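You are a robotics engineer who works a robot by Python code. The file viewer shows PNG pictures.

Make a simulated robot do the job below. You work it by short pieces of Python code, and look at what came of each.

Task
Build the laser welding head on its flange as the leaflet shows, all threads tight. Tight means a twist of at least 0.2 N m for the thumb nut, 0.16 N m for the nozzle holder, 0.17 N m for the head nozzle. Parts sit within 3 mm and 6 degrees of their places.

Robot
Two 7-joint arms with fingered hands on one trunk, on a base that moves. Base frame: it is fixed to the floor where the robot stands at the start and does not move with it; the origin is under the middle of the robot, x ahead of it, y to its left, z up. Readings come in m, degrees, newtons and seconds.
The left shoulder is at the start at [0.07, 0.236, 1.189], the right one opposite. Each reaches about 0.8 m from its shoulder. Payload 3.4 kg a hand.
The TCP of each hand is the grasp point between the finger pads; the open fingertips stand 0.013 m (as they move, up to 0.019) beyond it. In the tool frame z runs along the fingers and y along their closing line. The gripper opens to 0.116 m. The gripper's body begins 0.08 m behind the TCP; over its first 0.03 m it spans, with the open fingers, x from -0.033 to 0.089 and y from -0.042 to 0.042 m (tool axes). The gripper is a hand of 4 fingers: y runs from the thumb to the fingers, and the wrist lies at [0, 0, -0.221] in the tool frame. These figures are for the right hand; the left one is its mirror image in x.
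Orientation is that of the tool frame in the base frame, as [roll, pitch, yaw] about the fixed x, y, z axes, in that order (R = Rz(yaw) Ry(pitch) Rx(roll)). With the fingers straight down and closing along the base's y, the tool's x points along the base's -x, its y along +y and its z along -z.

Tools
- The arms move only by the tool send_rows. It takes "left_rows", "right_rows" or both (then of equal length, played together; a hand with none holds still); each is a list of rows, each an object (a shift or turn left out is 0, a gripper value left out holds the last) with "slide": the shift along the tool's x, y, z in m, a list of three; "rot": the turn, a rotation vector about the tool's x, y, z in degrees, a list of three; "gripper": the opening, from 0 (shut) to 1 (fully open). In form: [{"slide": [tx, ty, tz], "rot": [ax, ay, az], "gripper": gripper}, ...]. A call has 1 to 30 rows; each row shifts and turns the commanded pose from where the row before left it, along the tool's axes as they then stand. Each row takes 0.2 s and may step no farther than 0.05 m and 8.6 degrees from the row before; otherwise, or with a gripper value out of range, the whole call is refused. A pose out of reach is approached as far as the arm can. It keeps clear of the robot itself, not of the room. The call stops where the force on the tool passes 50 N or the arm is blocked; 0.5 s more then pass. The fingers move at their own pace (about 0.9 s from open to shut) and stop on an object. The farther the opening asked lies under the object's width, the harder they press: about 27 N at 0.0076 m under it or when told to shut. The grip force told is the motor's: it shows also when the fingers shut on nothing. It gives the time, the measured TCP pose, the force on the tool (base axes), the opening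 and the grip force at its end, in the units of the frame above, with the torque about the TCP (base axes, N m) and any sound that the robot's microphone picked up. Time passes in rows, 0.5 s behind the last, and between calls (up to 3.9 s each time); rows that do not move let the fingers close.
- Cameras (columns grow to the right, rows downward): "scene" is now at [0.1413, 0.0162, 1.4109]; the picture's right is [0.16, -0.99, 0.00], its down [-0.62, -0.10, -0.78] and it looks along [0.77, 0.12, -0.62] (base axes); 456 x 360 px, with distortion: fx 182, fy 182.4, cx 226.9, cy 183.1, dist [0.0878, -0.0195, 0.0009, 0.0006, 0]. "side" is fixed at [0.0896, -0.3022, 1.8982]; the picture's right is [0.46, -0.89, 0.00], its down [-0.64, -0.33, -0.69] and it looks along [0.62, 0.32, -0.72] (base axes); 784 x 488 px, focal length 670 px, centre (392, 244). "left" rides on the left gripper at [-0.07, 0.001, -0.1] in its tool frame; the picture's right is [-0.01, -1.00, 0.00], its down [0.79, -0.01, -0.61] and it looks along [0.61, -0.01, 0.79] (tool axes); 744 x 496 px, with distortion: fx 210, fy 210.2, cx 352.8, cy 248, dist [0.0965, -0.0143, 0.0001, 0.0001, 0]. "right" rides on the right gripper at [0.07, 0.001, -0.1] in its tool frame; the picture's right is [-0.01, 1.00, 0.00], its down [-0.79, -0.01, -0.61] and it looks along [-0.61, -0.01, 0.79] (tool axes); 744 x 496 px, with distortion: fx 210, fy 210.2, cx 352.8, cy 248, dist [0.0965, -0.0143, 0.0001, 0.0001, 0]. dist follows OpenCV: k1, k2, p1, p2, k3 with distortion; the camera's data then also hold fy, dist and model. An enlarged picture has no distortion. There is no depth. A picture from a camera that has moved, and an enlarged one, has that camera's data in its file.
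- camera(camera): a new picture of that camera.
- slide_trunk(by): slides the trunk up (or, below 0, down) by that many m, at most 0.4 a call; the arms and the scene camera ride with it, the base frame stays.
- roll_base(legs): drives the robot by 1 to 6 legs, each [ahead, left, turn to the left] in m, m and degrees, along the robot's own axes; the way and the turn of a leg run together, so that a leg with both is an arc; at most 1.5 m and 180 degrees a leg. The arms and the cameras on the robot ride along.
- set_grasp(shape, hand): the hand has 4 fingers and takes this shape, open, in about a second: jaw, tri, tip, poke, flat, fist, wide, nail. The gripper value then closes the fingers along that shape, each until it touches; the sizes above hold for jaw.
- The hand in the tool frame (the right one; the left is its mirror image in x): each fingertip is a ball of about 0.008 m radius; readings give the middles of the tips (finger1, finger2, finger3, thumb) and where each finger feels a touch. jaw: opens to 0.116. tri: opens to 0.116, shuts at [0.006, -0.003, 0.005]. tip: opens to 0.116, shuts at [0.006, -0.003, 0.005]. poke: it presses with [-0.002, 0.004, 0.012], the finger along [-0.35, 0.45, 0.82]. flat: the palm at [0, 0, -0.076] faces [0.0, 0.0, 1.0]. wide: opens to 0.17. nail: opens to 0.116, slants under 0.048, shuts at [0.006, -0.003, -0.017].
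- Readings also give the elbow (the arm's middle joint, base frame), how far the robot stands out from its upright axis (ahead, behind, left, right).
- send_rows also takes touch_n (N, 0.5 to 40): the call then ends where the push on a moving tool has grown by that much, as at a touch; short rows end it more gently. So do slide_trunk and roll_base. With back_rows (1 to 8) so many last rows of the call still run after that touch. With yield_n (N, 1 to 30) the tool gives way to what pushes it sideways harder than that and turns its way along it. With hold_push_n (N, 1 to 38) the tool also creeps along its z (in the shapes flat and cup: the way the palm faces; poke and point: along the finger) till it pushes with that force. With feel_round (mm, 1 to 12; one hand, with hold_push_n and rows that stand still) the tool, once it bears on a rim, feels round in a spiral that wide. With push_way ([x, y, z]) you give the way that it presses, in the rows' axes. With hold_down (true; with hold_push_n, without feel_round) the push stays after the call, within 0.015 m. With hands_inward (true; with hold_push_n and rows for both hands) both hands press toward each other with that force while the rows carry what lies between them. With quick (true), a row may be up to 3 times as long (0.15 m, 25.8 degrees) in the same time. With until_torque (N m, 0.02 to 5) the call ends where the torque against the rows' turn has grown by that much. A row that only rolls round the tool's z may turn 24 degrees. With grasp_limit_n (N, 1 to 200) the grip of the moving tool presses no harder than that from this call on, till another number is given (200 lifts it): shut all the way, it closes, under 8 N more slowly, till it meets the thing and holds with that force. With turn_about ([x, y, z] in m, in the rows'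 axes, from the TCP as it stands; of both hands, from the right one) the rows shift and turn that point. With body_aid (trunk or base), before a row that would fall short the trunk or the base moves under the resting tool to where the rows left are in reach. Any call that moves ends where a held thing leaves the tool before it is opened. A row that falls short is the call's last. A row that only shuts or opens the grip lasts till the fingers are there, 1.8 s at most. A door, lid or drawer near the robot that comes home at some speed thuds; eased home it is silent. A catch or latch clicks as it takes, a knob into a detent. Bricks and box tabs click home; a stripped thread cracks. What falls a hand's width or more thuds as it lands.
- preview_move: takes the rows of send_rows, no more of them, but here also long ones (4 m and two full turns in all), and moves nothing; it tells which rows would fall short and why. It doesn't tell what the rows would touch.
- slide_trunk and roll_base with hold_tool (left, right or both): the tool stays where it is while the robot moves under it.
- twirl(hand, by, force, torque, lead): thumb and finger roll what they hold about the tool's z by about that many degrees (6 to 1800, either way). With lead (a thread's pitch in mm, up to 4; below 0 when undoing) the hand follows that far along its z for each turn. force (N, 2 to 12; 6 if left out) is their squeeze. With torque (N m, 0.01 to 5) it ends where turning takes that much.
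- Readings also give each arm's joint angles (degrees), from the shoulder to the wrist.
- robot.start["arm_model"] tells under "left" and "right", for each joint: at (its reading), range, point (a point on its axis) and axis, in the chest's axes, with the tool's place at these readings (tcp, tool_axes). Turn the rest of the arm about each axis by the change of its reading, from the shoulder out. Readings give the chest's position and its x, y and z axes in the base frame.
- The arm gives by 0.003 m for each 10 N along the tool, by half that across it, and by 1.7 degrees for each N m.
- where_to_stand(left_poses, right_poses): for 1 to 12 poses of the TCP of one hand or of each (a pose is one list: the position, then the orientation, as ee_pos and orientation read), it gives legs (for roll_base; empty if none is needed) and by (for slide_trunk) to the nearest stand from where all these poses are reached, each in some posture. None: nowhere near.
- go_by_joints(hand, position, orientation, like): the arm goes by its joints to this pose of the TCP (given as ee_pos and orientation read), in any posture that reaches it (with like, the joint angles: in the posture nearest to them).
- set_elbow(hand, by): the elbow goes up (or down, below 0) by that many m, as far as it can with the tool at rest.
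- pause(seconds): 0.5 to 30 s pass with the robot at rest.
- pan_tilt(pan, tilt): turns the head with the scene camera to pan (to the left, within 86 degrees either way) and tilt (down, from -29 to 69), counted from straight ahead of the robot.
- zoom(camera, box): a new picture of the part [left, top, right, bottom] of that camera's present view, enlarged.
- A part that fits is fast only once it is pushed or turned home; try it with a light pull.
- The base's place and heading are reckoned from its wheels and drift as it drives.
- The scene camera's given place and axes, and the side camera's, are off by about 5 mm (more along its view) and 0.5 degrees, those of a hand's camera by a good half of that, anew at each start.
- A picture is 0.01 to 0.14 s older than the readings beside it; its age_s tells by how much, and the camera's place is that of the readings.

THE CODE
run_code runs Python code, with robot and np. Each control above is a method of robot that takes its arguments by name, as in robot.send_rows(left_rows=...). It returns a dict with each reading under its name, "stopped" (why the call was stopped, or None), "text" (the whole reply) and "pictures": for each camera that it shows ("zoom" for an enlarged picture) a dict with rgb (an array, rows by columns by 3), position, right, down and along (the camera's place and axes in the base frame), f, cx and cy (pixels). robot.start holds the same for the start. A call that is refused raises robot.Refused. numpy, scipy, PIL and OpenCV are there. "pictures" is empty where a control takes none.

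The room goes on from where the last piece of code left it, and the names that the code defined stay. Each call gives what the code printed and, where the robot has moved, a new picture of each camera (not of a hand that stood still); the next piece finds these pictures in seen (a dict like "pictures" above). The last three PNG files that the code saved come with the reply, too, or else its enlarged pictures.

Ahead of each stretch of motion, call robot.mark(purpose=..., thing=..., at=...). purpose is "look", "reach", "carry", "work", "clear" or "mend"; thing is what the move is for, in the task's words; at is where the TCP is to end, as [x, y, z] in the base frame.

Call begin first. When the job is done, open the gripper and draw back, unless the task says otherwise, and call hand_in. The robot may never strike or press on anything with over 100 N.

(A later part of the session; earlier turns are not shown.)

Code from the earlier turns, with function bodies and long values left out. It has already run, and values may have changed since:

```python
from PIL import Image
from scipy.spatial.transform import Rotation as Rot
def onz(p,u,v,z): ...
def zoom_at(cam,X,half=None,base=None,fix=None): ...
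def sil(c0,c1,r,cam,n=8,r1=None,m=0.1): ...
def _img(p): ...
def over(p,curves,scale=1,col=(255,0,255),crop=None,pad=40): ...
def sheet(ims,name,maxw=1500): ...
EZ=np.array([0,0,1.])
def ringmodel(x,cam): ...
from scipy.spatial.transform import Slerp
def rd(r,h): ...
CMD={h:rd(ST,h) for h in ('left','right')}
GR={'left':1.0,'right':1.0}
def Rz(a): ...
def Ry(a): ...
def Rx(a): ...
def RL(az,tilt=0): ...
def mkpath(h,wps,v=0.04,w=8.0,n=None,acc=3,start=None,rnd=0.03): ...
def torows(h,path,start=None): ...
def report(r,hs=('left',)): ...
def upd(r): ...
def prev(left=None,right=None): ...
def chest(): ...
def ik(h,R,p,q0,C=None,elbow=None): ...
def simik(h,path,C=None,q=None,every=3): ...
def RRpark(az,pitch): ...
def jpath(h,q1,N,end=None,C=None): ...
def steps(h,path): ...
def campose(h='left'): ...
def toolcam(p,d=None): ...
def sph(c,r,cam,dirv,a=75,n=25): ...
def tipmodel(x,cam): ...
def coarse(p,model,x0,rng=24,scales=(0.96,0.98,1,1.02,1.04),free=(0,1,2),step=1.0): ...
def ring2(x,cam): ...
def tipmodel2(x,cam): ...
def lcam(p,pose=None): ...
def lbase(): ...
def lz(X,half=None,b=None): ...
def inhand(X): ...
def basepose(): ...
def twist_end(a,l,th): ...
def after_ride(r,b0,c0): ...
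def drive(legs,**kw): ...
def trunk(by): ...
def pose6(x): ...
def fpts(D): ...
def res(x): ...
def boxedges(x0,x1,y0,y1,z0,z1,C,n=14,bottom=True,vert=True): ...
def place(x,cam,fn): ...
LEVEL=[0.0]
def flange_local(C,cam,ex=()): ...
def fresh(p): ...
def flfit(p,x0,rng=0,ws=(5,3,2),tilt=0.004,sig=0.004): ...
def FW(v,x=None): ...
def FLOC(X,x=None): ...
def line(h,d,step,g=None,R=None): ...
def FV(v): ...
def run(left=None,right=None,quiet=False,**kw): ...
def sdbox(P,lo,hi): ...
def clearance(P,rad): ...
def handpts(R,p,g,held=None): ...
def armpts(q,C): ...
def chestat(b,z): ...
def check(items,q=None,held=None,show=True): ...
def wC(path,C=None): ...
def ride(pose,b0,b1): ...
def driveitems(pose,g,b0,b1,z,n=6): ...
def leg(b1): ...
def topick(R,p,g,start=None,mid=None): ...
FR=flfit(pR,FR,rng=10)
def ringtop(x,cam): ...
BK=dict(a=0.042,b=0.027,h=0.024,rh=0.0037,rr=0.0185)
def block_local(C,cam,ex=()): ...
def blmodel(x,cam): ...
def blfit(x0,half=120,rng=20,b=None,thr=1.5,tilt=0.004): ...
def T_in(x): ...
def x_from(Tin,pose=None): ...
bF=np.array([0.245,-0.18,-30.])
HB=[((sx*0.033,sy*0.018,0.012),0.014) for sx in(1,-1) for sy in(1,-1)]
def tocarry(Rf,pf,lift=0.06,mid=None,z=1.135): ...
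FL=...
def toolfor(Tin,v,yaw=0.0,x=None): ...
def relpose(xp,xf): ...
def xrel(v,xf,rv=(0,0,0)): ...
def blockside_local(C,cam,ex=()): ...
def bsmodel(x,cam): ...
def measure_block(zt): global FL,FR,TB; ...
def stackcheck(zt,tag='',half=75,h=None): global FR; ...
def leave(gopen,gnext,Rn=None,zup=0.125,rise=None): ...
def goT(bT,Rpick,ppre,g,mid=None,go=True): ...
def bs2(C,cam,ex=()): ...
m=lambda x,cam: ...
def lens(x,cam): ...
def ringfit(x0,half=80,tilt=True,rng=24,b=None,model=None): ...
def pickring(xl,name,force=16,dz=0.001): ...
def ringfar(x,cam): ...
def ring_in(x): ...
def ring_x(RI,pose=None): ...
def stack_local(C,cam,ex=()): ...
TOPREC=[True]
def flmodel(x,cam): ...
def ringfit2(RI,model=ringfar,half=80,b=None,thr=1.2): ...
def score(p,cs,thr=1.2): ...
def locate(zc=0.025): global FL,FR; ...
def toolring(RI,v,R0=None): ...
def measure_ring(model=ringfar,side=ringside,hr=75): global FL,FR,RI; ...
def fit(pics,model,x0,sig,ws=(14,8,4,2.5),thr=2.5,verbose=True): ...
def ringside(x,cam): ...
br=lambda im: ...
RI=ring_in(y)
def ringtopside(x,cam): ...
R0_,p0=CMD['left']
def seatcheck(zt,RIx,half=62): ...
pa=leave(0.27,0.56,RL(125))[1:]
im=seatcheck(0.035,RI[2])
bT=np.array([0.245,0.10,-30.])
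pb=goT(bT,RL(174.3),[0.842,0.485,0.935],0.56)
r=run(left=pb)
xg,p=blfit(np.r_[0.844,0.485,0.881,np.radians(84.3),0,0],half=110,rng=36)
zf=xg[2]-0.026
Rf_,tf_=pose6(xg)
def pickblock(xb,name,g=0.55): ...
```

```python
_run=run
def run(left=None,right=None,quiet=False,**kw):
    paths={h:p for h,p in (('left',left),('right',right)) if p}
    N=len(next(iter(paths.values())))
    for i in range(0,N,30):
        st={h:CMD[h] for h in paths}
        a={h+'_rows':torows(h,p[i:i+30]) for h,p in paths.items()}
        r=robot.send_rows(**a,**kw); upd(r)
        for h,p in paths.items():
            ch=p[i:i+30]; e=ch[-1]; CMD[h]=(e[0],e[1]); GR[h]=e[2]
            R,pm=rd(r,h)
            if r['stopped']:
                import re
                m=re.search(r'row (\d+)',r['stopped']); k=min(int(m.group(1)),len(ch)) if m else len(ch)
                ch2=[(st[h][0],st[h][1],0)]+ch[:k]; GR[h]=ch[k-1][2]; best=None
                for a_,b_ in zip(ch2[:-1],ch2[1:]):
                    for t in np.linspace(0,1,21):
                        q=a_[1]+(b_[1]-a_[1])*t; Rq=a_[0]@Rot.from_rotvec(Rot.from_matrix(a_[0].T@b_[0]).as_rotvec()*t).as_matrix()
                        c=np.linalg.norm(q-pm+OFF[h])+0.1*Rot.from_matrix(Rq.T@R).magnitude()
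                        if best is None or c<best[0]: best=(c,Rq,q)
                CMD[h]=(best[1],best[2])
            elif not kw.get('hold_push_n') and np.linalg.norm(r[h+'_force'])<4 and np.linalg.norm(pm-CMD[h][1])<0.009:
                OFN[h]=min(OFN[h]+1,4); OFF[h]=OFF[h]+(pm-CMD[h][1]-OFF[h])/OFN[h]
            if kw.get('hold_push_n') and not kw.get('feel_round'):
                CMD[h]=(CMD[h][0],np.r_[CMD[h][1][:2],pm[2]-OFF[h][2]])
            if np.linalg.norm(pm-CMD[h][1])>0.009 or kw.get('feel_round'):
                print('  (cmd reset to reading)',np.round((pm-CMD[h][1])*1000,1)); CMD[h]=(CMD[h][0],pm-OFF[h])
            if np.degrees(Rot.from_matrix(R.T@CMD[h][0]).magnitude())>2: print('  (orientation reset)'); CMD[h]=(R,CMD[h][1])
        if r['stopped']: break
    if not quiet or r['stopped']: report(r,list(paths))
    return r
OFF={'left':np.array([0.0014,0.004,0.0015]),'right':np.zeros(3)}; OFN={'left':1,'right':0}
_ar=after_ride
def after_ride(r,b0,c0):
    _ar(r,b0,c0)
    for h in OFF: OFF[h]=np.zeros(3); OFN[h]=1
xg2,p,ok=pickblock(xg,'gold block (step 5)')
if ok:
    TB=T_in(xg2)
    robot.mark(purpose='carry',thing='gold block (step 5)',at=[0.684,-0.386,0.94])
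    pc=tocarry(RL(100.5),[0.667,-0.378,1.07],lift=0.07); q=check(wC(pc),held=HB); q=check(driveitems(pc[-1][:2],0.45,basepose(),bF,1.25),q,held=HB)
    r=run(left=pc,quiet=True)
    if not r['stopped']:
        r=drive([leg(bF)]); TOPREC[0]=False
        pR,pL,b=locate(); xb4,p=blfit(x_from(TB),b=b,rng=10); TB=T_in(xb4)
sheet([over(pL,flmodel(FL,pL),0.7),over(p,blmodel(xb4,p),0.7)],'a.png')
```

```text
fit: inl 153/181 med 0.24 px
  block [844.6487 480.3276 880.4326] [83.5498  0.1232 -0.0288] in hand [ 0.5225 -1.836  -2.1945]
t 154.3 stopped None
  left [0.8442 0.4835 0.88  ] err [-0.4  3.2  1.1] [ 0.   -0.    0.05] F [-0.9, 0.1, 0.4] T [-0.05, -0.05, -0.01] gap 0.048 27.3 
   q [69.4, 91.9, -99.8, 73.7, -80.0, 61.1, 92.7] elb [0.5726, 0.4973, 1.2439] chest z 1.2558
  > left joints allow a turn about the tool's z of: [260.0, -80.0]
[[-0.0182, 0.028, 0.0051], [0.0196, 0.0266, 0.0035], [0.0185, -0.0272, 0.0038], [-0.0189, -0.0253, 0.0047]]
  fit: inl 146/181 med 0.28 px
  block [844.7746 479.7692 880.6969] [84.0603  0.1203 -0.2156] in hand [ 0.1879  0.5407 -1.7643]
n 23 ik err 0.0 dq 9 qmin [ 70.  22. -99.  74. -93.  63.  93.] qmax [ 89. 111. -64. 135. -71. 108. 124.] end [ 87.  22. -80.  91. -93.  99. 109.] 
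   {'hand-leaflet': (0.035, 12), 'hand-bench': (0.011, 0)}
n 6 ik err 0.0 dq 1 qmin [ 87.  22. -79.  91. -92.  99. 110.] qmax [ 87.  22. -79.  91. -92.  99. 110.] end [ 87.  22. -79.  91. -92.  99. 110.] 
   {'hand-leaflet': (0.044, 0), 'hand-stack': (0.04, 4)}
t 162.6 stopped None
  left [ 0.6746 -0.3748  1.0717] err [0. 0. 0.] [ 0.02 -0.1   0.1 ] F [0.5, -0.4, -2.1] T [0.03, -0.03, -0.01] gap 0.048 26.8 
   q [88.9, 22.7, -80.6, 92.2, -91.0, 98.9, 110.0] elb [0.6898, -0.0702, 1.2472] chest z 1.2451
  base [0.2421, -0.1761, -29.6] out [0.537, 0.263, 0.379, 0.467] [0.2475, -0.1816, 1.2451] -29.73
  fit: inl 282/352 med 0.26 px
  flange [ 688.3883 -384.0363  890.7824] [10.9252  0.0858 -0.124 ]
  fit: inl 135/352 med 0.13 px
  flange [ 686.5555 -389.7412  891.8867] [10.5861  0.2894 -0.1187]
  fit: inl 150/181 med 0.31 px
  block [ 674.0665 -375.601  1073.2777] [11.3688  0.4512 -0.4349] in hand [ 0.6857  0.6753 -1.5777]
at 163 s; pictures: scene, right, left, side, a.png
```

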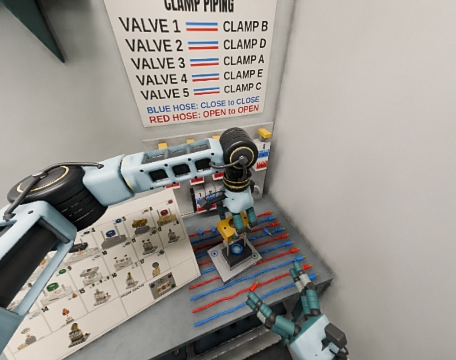

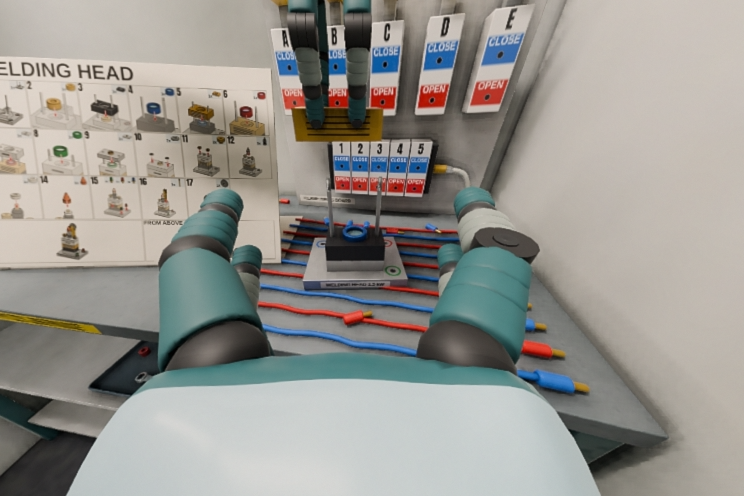

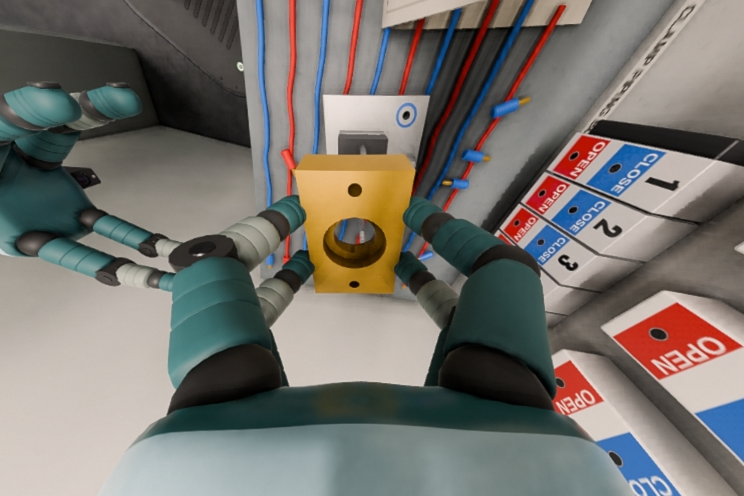

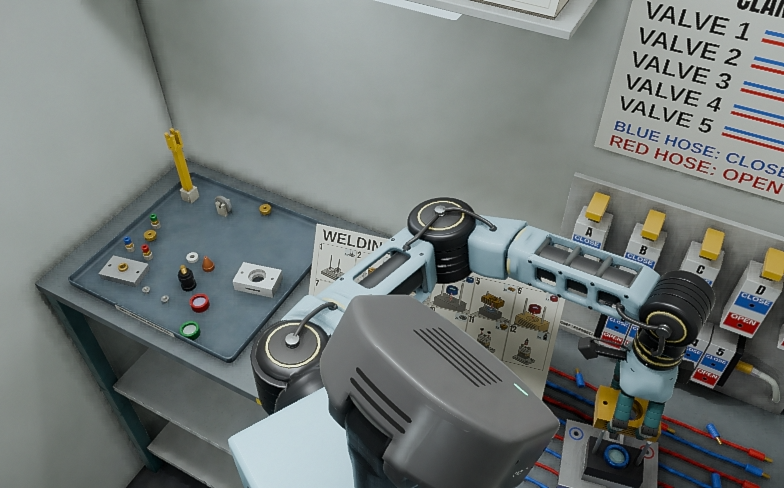

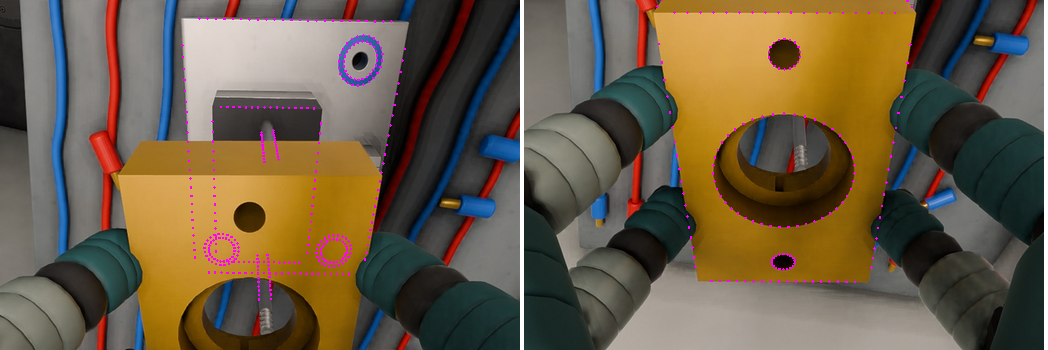

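```python
def overrods():
    Rt,pt=toolfor(TB,[0,0,0.116+BK['h']])
    r=run(left=mkpath('left',[(Rt,pt+EZ*0.012),(Rt,pt)],v=0.012,rnd=0.012),quiet=True)
    return measure_block(0)
def slidedown(vL,aL,vR,aR,zseat,extra=0.002):
    R0_,p0=CMD['left']; up=pose6(FL)[0]@EZ; c=p0+R0_@TB[1]
    R1=Rz(-(aL[2]+aR[2])/2)@R0_; p1=c+FV([-vL[0]/1000,-(vL[1]+vR[1])/2000,0])-R1@TB[1]
    D=vL[2]/1000-zseat+extra
    ds=[0.0005,0.002,0.004,0.006,0.008,0.011,0.015]+list(np.arange(0.02,D-0.012,0.005))+list(np.linspace(D-0.010,D,5))
    r=run(left=[(R1,p1-up*d,0.0) for d in ds],touch_n=7); dn=(p0-CMD['left'][1])[2]; print('down %.1f, top now about %.1f'%(dn*1000,vL[2]-dn*1000)); return r,vL[2]/1000-dn
vL,aL,vR,aR,ims=overrods()
if abs(vL[0])<2.5 and abs(vL[1]-vR[1])<0.7 and abs(vL[0]-vR[0])<2:
    r,zt=slidedown(vL,aL,vR,aR,0.052)
    pZ=zoom_at('right',FW([0,0,0.03],FR),half=80); ims=[ims[1],Image.fromarray(pZ['rgb'])]
sheet(ims,'a.png')
```

```text
fit: inl 163/352 med 0.20 px
  flange [ 685.943  -390.1803  891.7475] [10.3962  0.4148 -0.1505]
  fit: inl 147/181 med 0.25 px
  block [ 686.4028 -390.5705 1033.7677] [10.6226  0.2636 -0.163 ] in hand [ 0.7553  0.6825 -1.4606]
left cam: block in flange [  0.7549   0.5616 142.0184] [-0.1506 -0.0112  0.2266]
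  fit: inl 299/352 med 0.23 px
  flange [ 688.1457 -385.4329  888.2589] [10.8552  0.0338 -0.1096]
  fit: inl 109/130 med 0.17 px
right cam: block in flange [  1.7864  -0.4389 141.6791] [0.192  0.0191 0.3078]
at 164 s; pictures: scene, left, side, a.png
```

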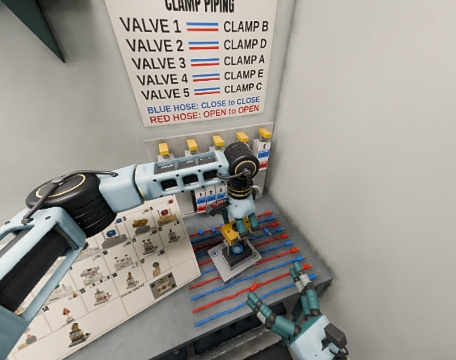

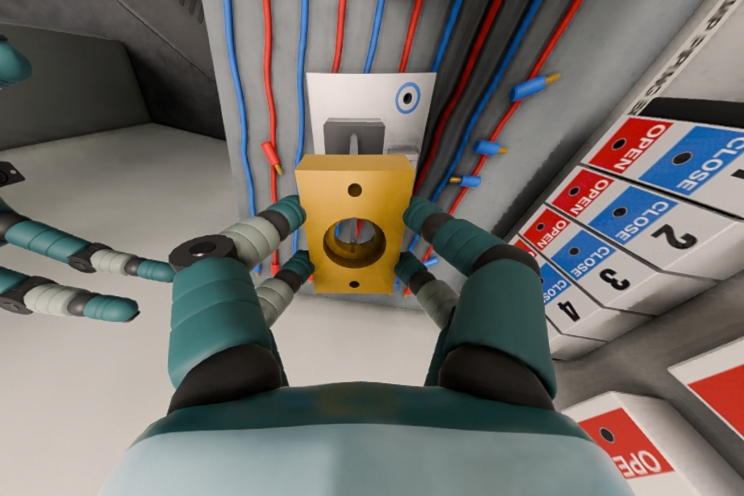

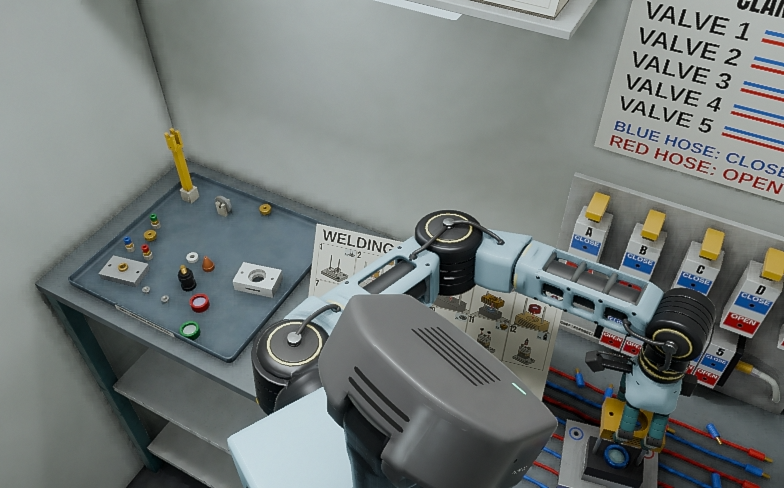

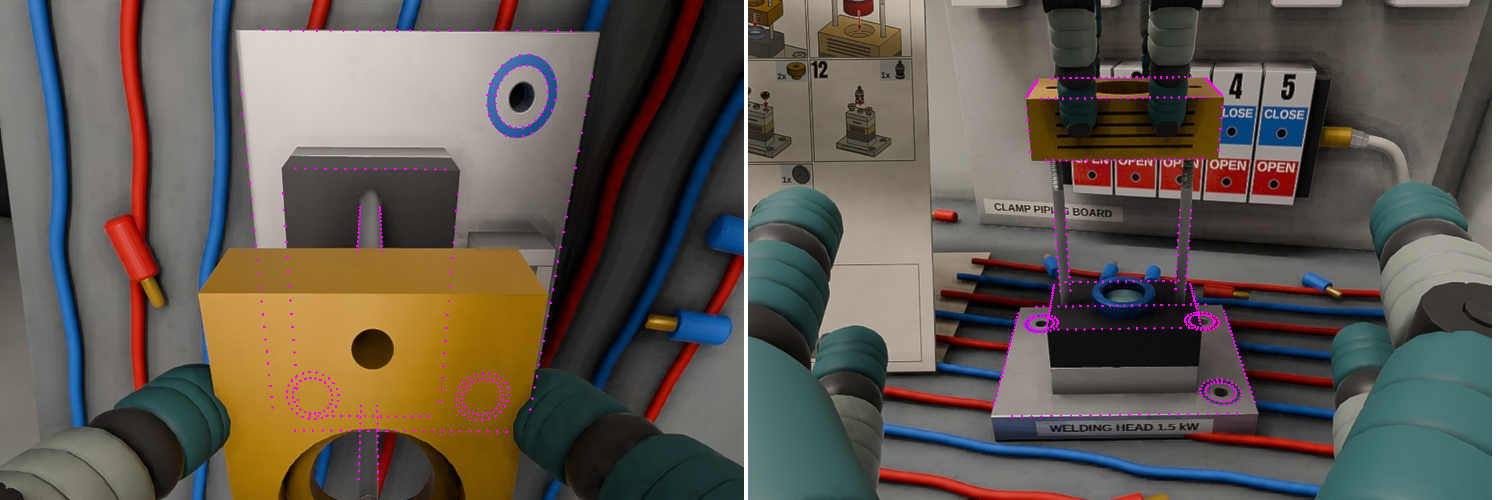

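```python
vv=vL.copy(); vv[1]=vR[1]; vv[0]=0.85*vL[0]+0.15*vR[0]
r,zt=slidedown(vv,aL,vR,aR,0.052)
pZ=zoom_at('right',FW([0,0,0.03],FR),half=80); F2=flfit(pZ,FR,rng=6)
x=fit([fresh(pZ)],bsmodel,xrel([0,0,0.052],F2),[.0003,.002,.002,.005,.005,.005],ws=(5,3,2),thr=1.5); print(relpose(x,F2))
sheet([over(pZ,bsmodel(x,pZ))],'a.png')
```

```text
t 169.8 stopped None
  left [ 0.6851 -0.3875  0.9423] err [-1.   1.2  2. ] [-0.03 -0.02  0.05] F [0.9, -1.1, 2.3] T [-0.05, -0.06, 0.02] gap 0.048 27.0 
   q [77.6, 19.9, -88.7, 84.8, -101.3, 85.6, 104.8] elb [0.6829, -0.0804, 1.1891] chest z 1.2466
  > left joints allow a turn about the tool's z of: [270.0, -70.0]
down 92.0, top now about 50.0
  fit: inl 222/352 med 0.23 px
  flange [ 688.1879 -385.3167  888.1118] [10.8364  0.0446 -0.146 ]
  fit: inl 106/130 med 0.16 px
(array([-0.1085,  0.5963, 52.0738]), array([-0.0896,  0.1223, -0.4319]))
at 170 s; pictures: scene, left, side, a.png
```

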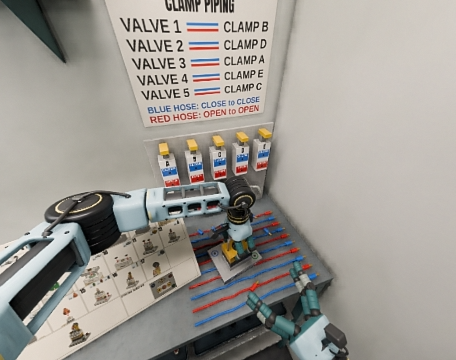

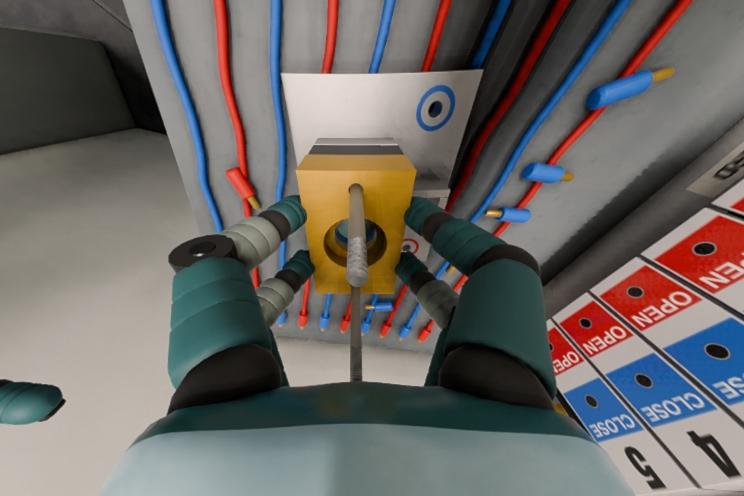

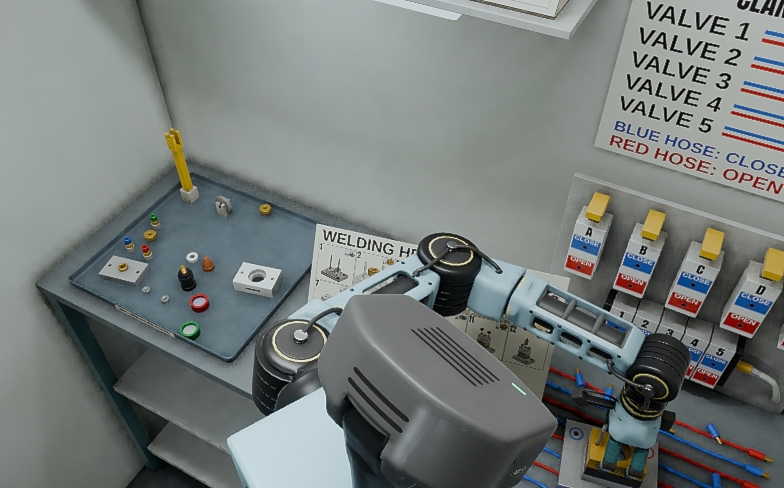

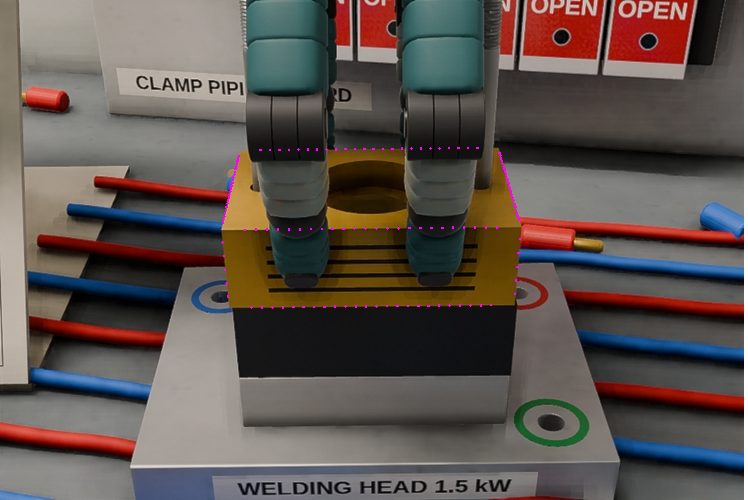

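```python
robot.mark(purpose='clear',thing='gold block (step 5)',at=[0.635,-0.28,1.105])
pa=leave(0.56,0.7,RL(100)); r=run(left=pa,quiet=True)
LEVEL[0]=0.052; TOPREC[0]=True; im=stackcheck(0.052,'gold')
robot.mark(purpose='reach',thing='red lens (step 6)',at=[0.658,0.429,0.872])
r=robot.set_grasp(shape='tip',hand='left'); upd(r); GR['left']=1.0; print(r['text'])
b=campose(); q=zoom_at('right',CMD['left'][1]+EZ*0.0,half=110)
sheet([Image.fromarray(b['rgb']),Image.fromarray(q['rgb'])],'a.png')
```

```text
fit: inl 314/397 med 0.32 px
  flange [ 688.1686 -385.3556  888.1375] [10.745  -0.041  -0.0795]
  fit: inl 128/130 med 0.17 px
gold top in flange [-0.0976  0.4687 52.0522] [-0.0262  0.0491 -0.471 ]
time: 174.9
left_ee_pos: [0.636, -0.2777, 1.1034]
left_orientation: [-179.8, 0.1, -80.2]
left_force: [-0.1, 0.8, 0.8]
left_wrist_torque: [0.0, 0.0, -0.01]
left_finger_gap: 0.1143
left_gripper_force: 0.1
left_shape: tip
left_fingertips: [[-0.0186, 0.0649, 0.0049], [0.0195, 0.0648, 0.0049], [0.0193, -0.0654, 0.0056], [-0.0189, -0.0662, 0.0041]]
left_joint angles: [90.5, 40.4, -76.3, 117.8, -83.4, 102.3, 117.8]
left_elbow: [0.6954, 0.0147, 1.2604]
right_ee_pos: [0.5245, -0.4122, 1.0126]
right_orientation: [-0.9, -86.0, -168.7]
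right_force: [-0.1, -0.5, 0.1]
right_wrist_torque: [-0.02, 0.03, 0.01]
right_finger_gap: 0.116
right_gripper_force: 0.1
right_shape: jaw
right_fingertips: [[0.0188, 0.0655, 0.0053], [-0.0189, 0.0663, 0.0047], [-0.0185, -0.0661, 0.0059], [0.0193, -0.0656, 0.0051]]
right_joint angles: [-37.8, 37.1, -22.3, 133.7, 11.1, 10.0, 91.0]
right_elbow: [0.01, -0.4983, 1.0569]
trunk travel left (down, up): [-0.753, 0.187]
robot x, y, heading: [0.242, -0.1761, -29.6]
stands out: [0.463, 0.263, 0.458, 0.465]
chest position: [0.2456, -0.1809, 1.2504]
chest axes: [[0.8685, -0.4958, -0.0015], [0.4958, 0.8685, 0.0001], [0.0012, -0.0009, 1.0]]
head pan, tilt: [9.1, 38.4]
at 175 s; pictures: scene, left, side, a.png
```

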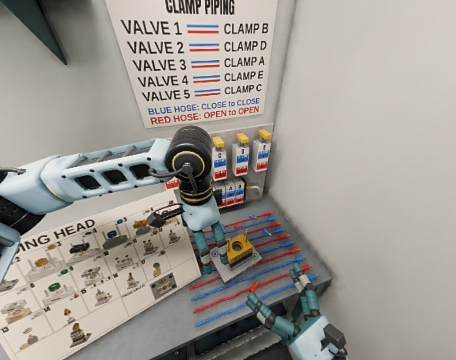

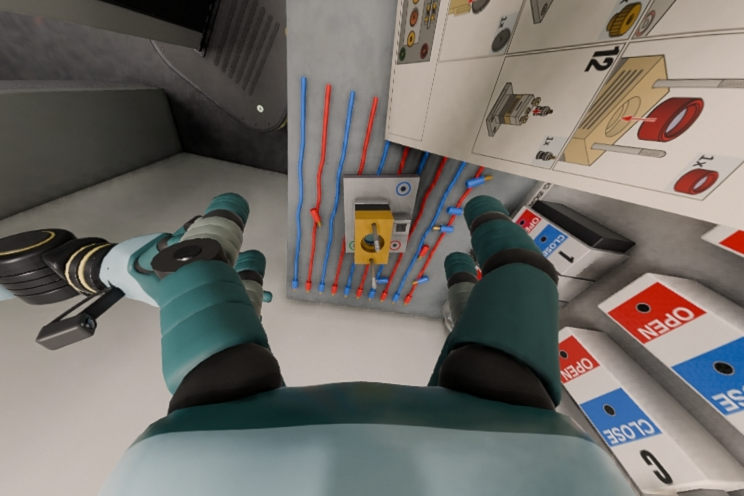

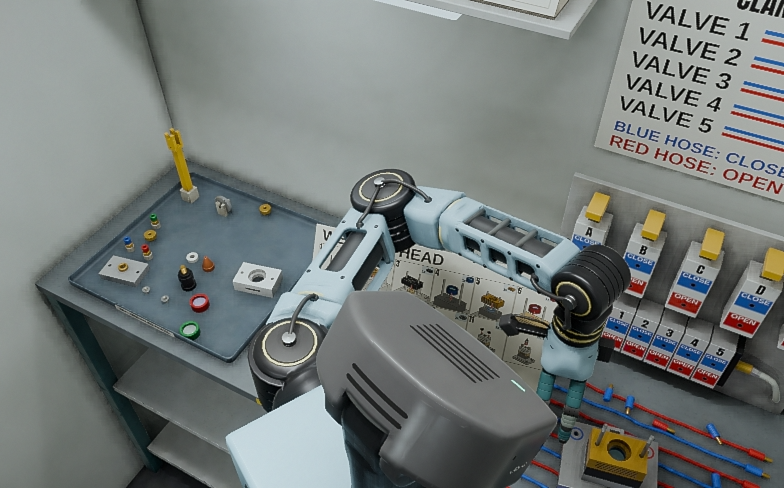

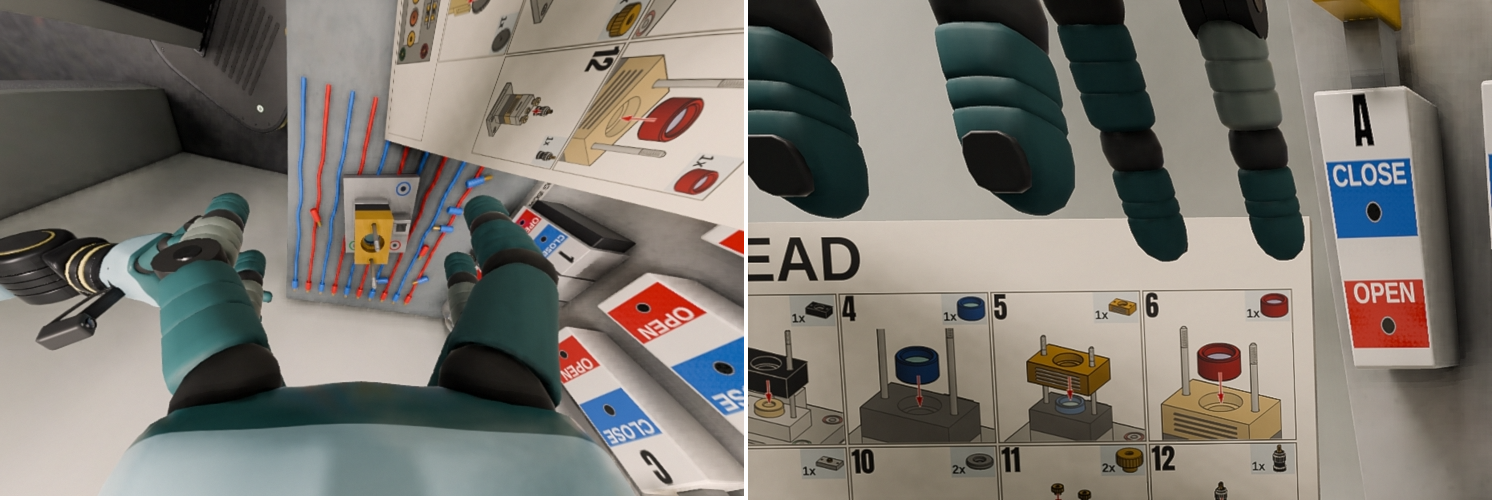

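```python
bT=np.array([0.235,0.05,-30.])
def topick(R,p,g,start=None,mid=None,via=None):
    st=start or CMD['left']; sl=Slerp([0,1],Rot.from_matrix([st[0],R]))
    w=[(sl(0.4).as_matrix(),np.array(via if via is not None else [0.655,0.17,1.145]),g),(sl(0.7).as_matrix(),np.array(mid if mid is not None else [0.71,0.31,1.125])),(R,p+np.array([-0.005,-0.003,0.05])),(R,p)]
    return mkpath('left',w,start=start)
st=ride(CMD['left'],basepose(),bT); Cc=chestat(bT,1.25)
q=check(driveitems(CMD['left'],1.0,basepose(),bT,1.25))
pb=topick(RL(100),np.array([0.66,0.422,0.925]),0.42,start=st,via=[0.65,0.12,1.13],mid=[0.66,0.28,1.08]); q=check(wC(pb,Cc),q)
```

```text
n 6 ik err 0.0 dq 3 qmin [ 90.  39. -77. 115. -84. 102. 116.] qmax [ 90.  39. -77. 115. -84. 102. 116.] end [ 90.  39. -77. 115. -84. 102. 116.] 
   {}
n 18 ik err 0.0 dq 9 qmin [  85.   41. -108.  117.  -98.   70.   30.] qmax [ 91. 135. -69. 139. -74. 105. 116.] end [  85.  131. -108.  120.  -98.   70.   30.] 
   {'hand-leaflet': (0.037, 7)}
at 175 s; pictures: none, as the robot has not moved
```

```python
r=drive([leg(bT)])
pb=topick(RL(100),np.array([0.66,0.422,0.925]),0.42,via=[0.65,0.12,1.13],mid=[0.66,0.28,1.08]); r=run(left=pb); print(r['left_fingertips'])
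xr_,p=ringfit(np.r_[0.661,0.423,0.872,0.018,0.018,0.013,0.001],rng=40,tilt=False)
sheet([over(p,ring2(xr_,p),0.7)],'a.png')
```

```text
t 177.1 stopped None
  left [ 0.6278 -0.0466  1.1043] err [0. 0. 0.] [ 0.03 -0.2  -0.13] F [-0.3, -0.4, -0.6] T [-0.05, 0.0, 0.0] gap 0.1148 0.0 
   q [90.5, 40.5, -76.2, 117.9, -83.4, 102.3, 117.8] elb [0.6893, 0.2453, 1.2569] chest z 1.2513
  base [0.2375, 0.0466, -29.7] out [0.462, 0.263, 0.46, 0.464] [0.2396, 0.0468, 1.2513] -29.67
t 181.8 stopped None
  left [0.6605 0.4194 0.9237] err [ 0.5 -2.6 -1.3] [ 0.03 -0.2  -0.2 ] F [0.5, 0.0, 0.2] T [0.0, -0.03, -0.02] gap 0.0489 0.1 
   q [82.0, 131.7, -106.0, 122.0, -97.5, 68.3, 30.8] elb [0.3836, 0.4928, 1.2611] chest z 1.246
  > left joints allow a turn about the tool's z of: [200.0, -140.0]
[[-0.019, 0.032, 0.0053], [0.0187, 0.0318, 0.0048], [0.0191, -0.0316, 0.0055], [-0.0188, -0.0333, 0.0032]]
  fit: inl 202/203 med 0.18 px
  ring [663.2113 427.7486 873.3628] tilt [0.0725 0.0443] in hand [-5.1036 -4.1607 51.6372]
at 182 s; pictures: scene, right, left, side, a.png
```

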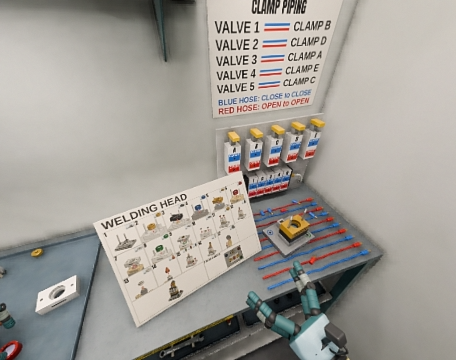

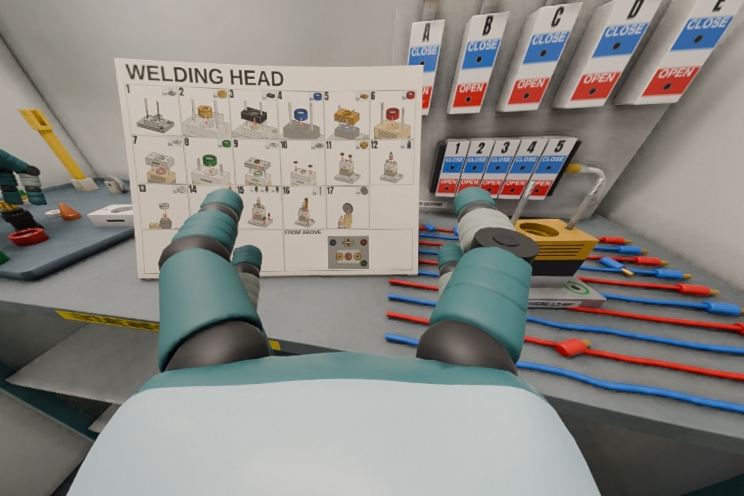

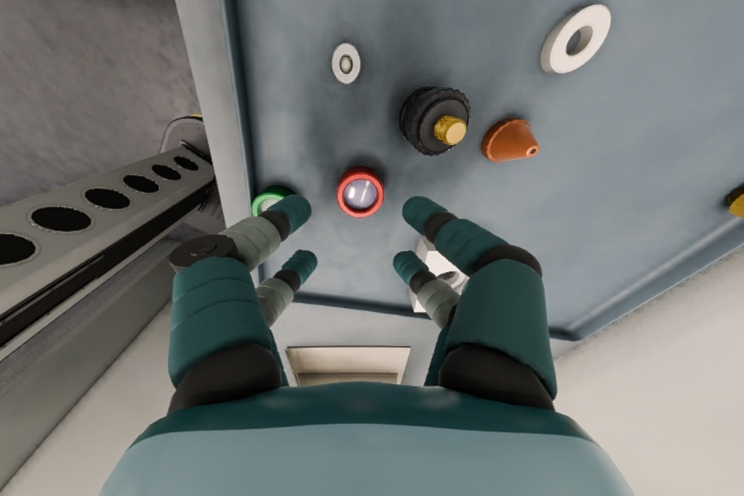

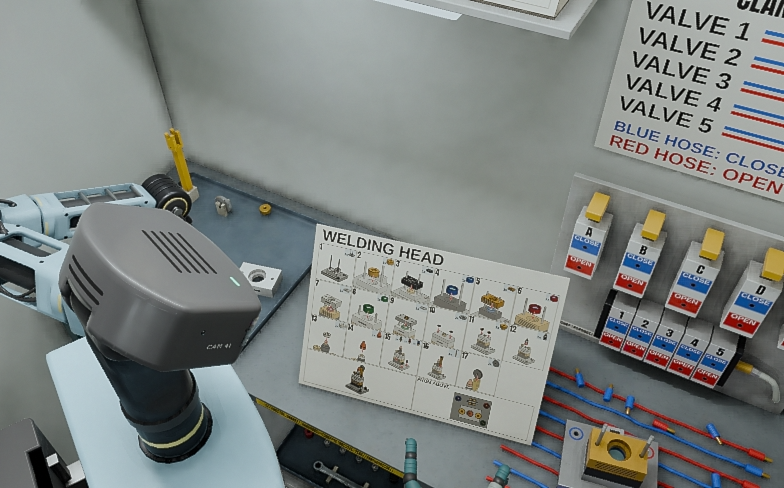

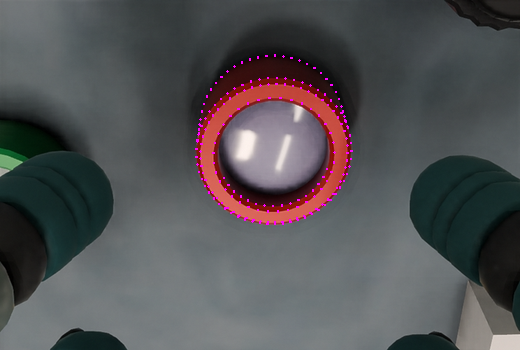

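```python
NP=np.array([-0.019,0,0.004])
def pinchring(xl,name,force=14,depth=0.005,R=None,model=None,g=None,half=80):
    R=CMD['left'][0] if R is None else R; tg=xl[:3]-EZ*depth-R@NP; g=GR['left'] if g is None else g
    robot.mark(purpose='reach',thing=name,at=[float(a) for a in tg])
    r=run(left=mkpath('left',[(R,tg+EZ*0.022,g),(R,tg)],v=0.012,rnd=0.012),quiet=True)
    x,p=ringfit(xl,tilt=False,rng=16,model=model,half=half); tg2=x[:3]-EZ*depth-R@NP
    if np.linalg.norm(tg2-tg)>0.004: print('OFF',tg2-tg); return x,p,False
    r=run(left=[(R,tg2,g-0.04),(R,tg2,0.0)],grasp_limit_n=force); print(r['left_fingertips'],r.get('left_touch'))
    x,p=ringfit(x,rng=12,model=model,half=half); return x,p,True
xr2_,p,ok=pinchring(xr_,'red lens (step 6)')
sheet([over(p,ring2(xr2_,p))],'a.png')
```

```text
fit: inl 190/203 med 0.20 px
  ring [663.1585 428.0912 872.1353] tilt [0.0628 0.0189] in hand [-19.3466  -0.0075   0.2275]
t 185.5 stopped None
  left [0.6677 0.4067 0.8714] err [ 1.2 -2.7  0.3] [ 0.03 -0.2  -0.2 ] F [0.4, -0.1, -0.5] T [-0.01, 0.01, 0.04] gap 0.0291 0.0 
   q [83.3, 124.2, -116.4, 117.7, -102.6, 59.9, 35.7] elb [0.417, 0.4933, 1.2492] chest z 1.2466
  > left joints allow a turn about the tool's z of: [210.0, -140.0]
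[[-0.019, 0.0258, 0.0044], [0.0189, 0.0173, 0.0037], [0.019, -0.0149, 0.0043], [-0.0198, -0.025, 0.0049]] None
  fit: inl 194/203 med 0.19 px
  ring [662.7861 428.018  872.076 ] tilt [ 0.0783 -0.0212] in hand [-18.9926   0.3794  -0.9407]
at 185 s; pictures: scene, left, side, a.png
```

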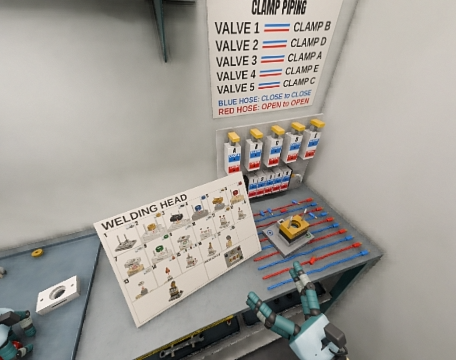

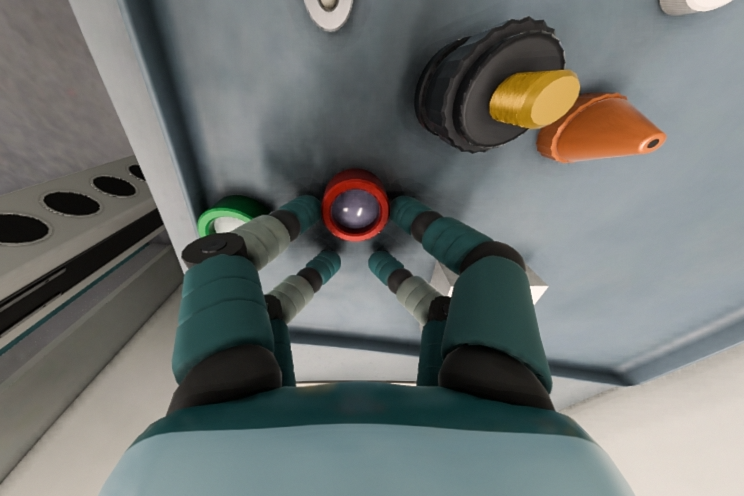

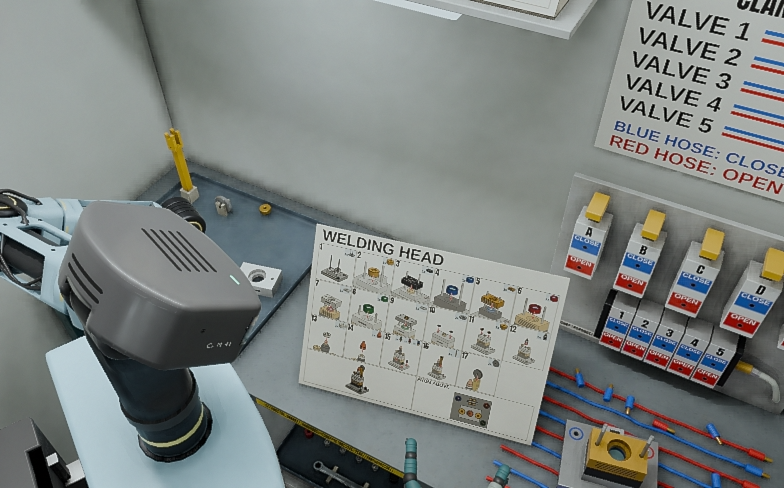

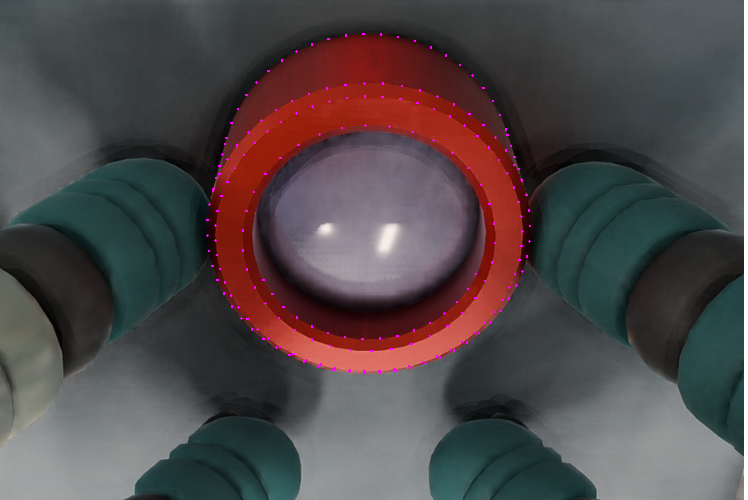

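```python
r=robot.pause(seconds=0.5); upd(r); report(r); print(r['left_fingertips'],r.get('left_touch'))
xr2_,p=ringfit(xr2_,rng=12)
sheet([over(p,ring2(xr2_,p),0.7)],'a.png')
```

```text
t 186.0 stopped None
  left [0.6677 0.4068 0.8713] err [ 1.2 -2.6  0.2] [ 0.03 -0.2  -0.2 ] F [0.0, 0.5, -0.3] T [-0.02, -0.03, -0.02] gap 0.0265 0.0 
   q [83.3, 124.2, -116.4, 117.7, -102.6, 59.9, 35.7] elb [0.417, 0.4933, 1.2492] chest z 1.2466
[[-0.0199, 0.0241, 0.0034], [0.0187, 0.0107, 0.0022], [0.0188, -0.008, 0.0015], [-0.0182, -0.0235, 0.0036]] [[-0.0177, 0.0183, 0.0042], None, None, [-0.0196, -0.0176, 0.0039]]
  fit: inl 182/203 med 0.22 px
  ring [662.8185 428.0213 872.5245] tilt [-0.5724  0.0383] in hand [-18.9903   0.347   -1.3892]
at 186 s; pictures: scene, side, a.png
```

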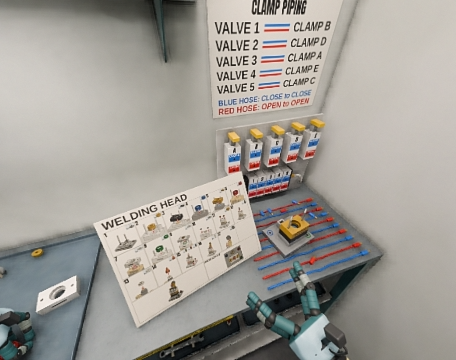

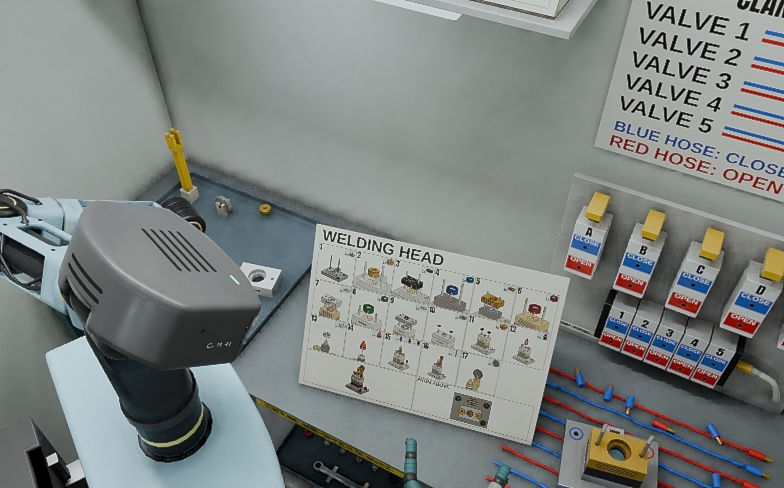

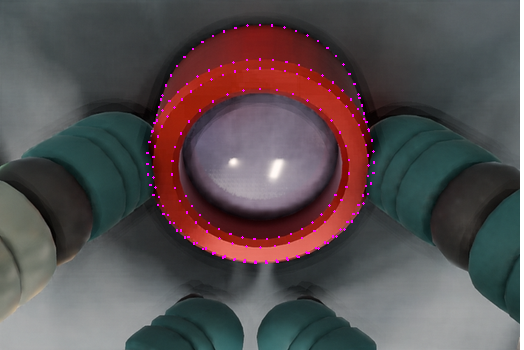

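```python
r=robot.pause(seconds=1.0); upd(r); report(r); print(r['left_fingertips'],r.get('left_touch'))
xr2_,p=ringfit(xr2_,rng=12)
sheet([over(p,ring2(xr2_,p),0.7)],'a.png')
```

```text
t 187.0 stopped None
  left [0.6677 0.4068 0.8713] err [ 1.2 -2.6  0.2] [ 0.03 -0.2  -0.2 ] F [-0.2, -0.5, 0.0] T [0.02, 0.0, 0.03] gap 0.0205 7.2 
   q [83.3, 124.2, -116.4, 117.7, -102.6, 59.9, 35.7] elb [0.417, 0.4933, 1.2492] chest z 1.2466
[[-0.0199, 0.0241, 0.0034], [0.019, 0.0069, 0.0038], [0.0189, -0.0053, 0.0041], [-0.0182, -0.0235, 0.0036]] [[-0.0178, 0.0188, 0.0031], None, None, [-0.0186, -0.0164, 0.0041]]
  fit: inl 181/203 med 0.20 px
  ring [662.3491 427.9515 872.5213] tilt [-0.6789  0.0969] in hand [-19.003    0.8214  -1.386 ]
at 187 s; pictures: scene, left, side, a.png
```

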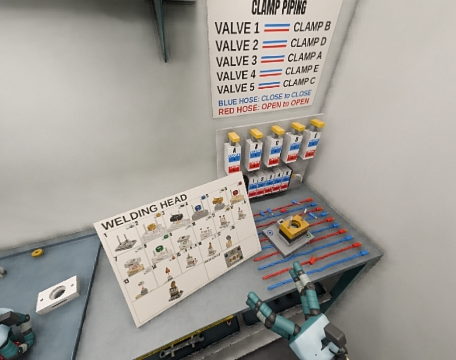

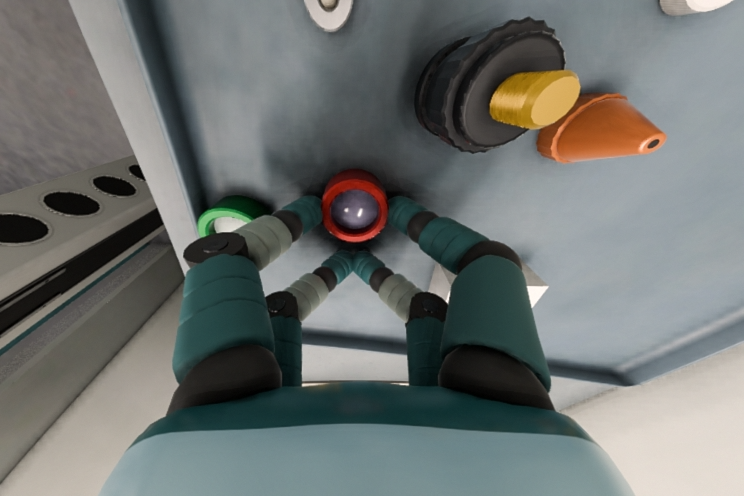

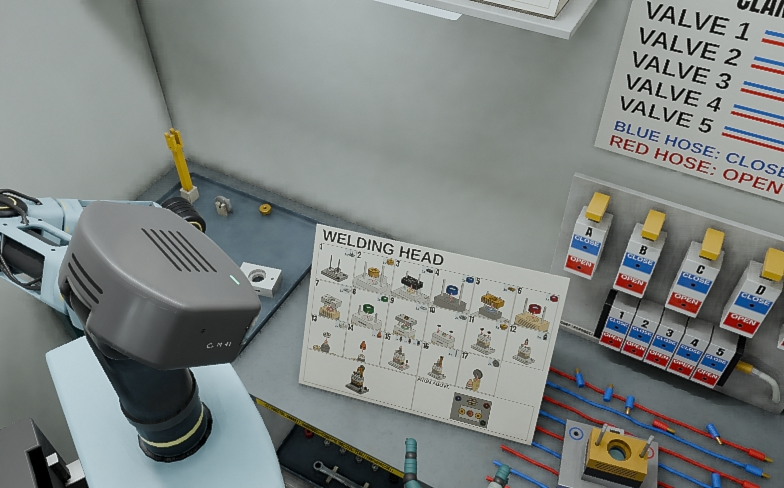

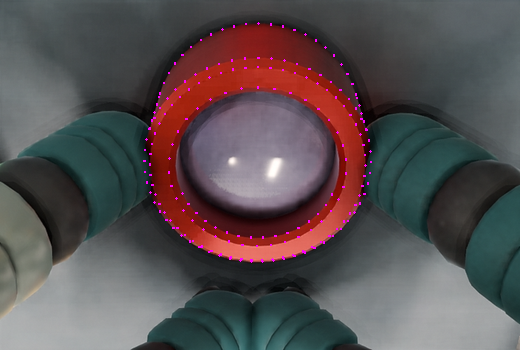

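```python
RI=ring_in(xr2_)
def tocarry(Rf,pf,lift=0.06,mid=None,via=None,z=1.135,hold=0):
    Re,pe=ride((Rf,np.array(pf)),bF,basepose()); R0_,p0=CMD['left']; sl=Slerp([0,1],Rot.from_matrix([R0_,Re]))
    w=[(R0_,p0+EZ*lift),(sl(0.4).as_matrix(),np.array(mid if mid is not None else [0.71,0.32,z-0.01])),(sl(0.7).as_matrix(),np.array(via if via is not None else [0.65,0.17,z+0.015])),(Re,pe)]
    return [(R0_,p0,GR['left'])]*hold+mkpath('left',w)
HP=[((-0.019,0,0.006),0.02)]
robot.mark(purpose='carry',thing='red lens (step 6)',at=[0.672,-0.40,0.955])
Rc_=RL(45.5); pc=tocarry(Rc_,np.array([0.672,-0.382,1.055])-Rc_@RI[1],lift=0.07,mid=[0.66,0.28,1.08],via=[0.645,0.12,1.125],hold=2)
q=check(wC(pc),held=HP); q=check(driveitems(pc[-1][:2],0.3,basepose(),bF,1.25),q,held=HP)
r=run(left=pc); print(r['left_fingertips'],r.get('left_touch'))
if not r['stopped']:
    r=drive([leg(bF)]); pR,pL,b=locate()
    y,p=ringfit2(RI,model=ring2,b=b); RI=ring_in(y)
    sheet([over(pL,flmodel(FL,pL)),over(p,ring2(y,p),0.7)],'a.png')
```

```text
n 24 ik err 0.0 dq 9 qmin [  83.   18. -116.   88. -102.   60.   33.] qmax [ 93. 131. -71. 140. -74. 104.  66.] end [ 89.  18. -84.  88. -91.  96.  55.] 
   {'hand-leaflet': (0.047, 12), 'hand-bench': (-0.008, 0)}
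n 6 ik err 0.0 dq 1 qmin [ 89.  18. -84.  88. -91.  95.  55.] qmax [ 89.  18. -84.  88. -91.  95.  55.] end [ 89.  18. -84.  88. -91.  95.  55.] 
   {'hand-stack': (0.024, 5)}
t 193.1 stopped None
  left [ 0.6551 -0.1692  1.0553] err [ 2.2 -1.8  1.7] [ 0.07 -0.07  0.2 ] F [-0.1, 0.0, 0.1] T [-0.01, 0.03, -0.01] gap 0.0193 13.6 
   q [86.8, 17.6, -81.4, 88.3, -93.6, 97.5, 55.9] elb [0.6749, 0.1332, 1.2388] chest z 1.2486
  > left joints allow a turn about the tool's z of: [220.0, -120.0]
[[-0.0188, 0.0239, 0.004], [0.0191, 0.0054, 0.0033], [0.019, -0.0037, 0.0037], [-0.0185, -0.021, 0.0037]] [[-0.0183, 0.0175, 0.0042], None, None, [-0.0192, -0.0175, 0.0035]]
t 195.3 stopped None
  left [ 0.6611 -0.3972  1.0539] err [0. 0. 0.] [0.14 0.   0.05] F [0.3, -0.1, 0.2] T [0.01, -0.01, 0.01] gap 0.0183 13.5 
   q [86.7, 17.5, -81.5, 88.3, -93.6, 97.5, 55.9] elb [0.684, -0.0939, 1.2398] chest z 1.2499
  base [0.2393, -0.1781, -29.6] out [0.535, 0.263, 0.353, 0.467] [0.2446, -0.1828, 1.2499] -29.58
  fit: inl 298/397 med 0.26 px
  flange [ 687.159  -383.5905  890.375 ] [10.8762  0.0649 -0.0834]
  fit: inl 219/397 med 0.31 px
  flange [ 686.4235 -387.7471  890.5332] [10.5532 -0.6295  0.0281]
  ring score 0.77 tilt [ 1.1898 -1.1144] in hand [-18.9997  -0.641   -1.3291]
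at 195 s; pictures: scene, right, left, side, a.png
```

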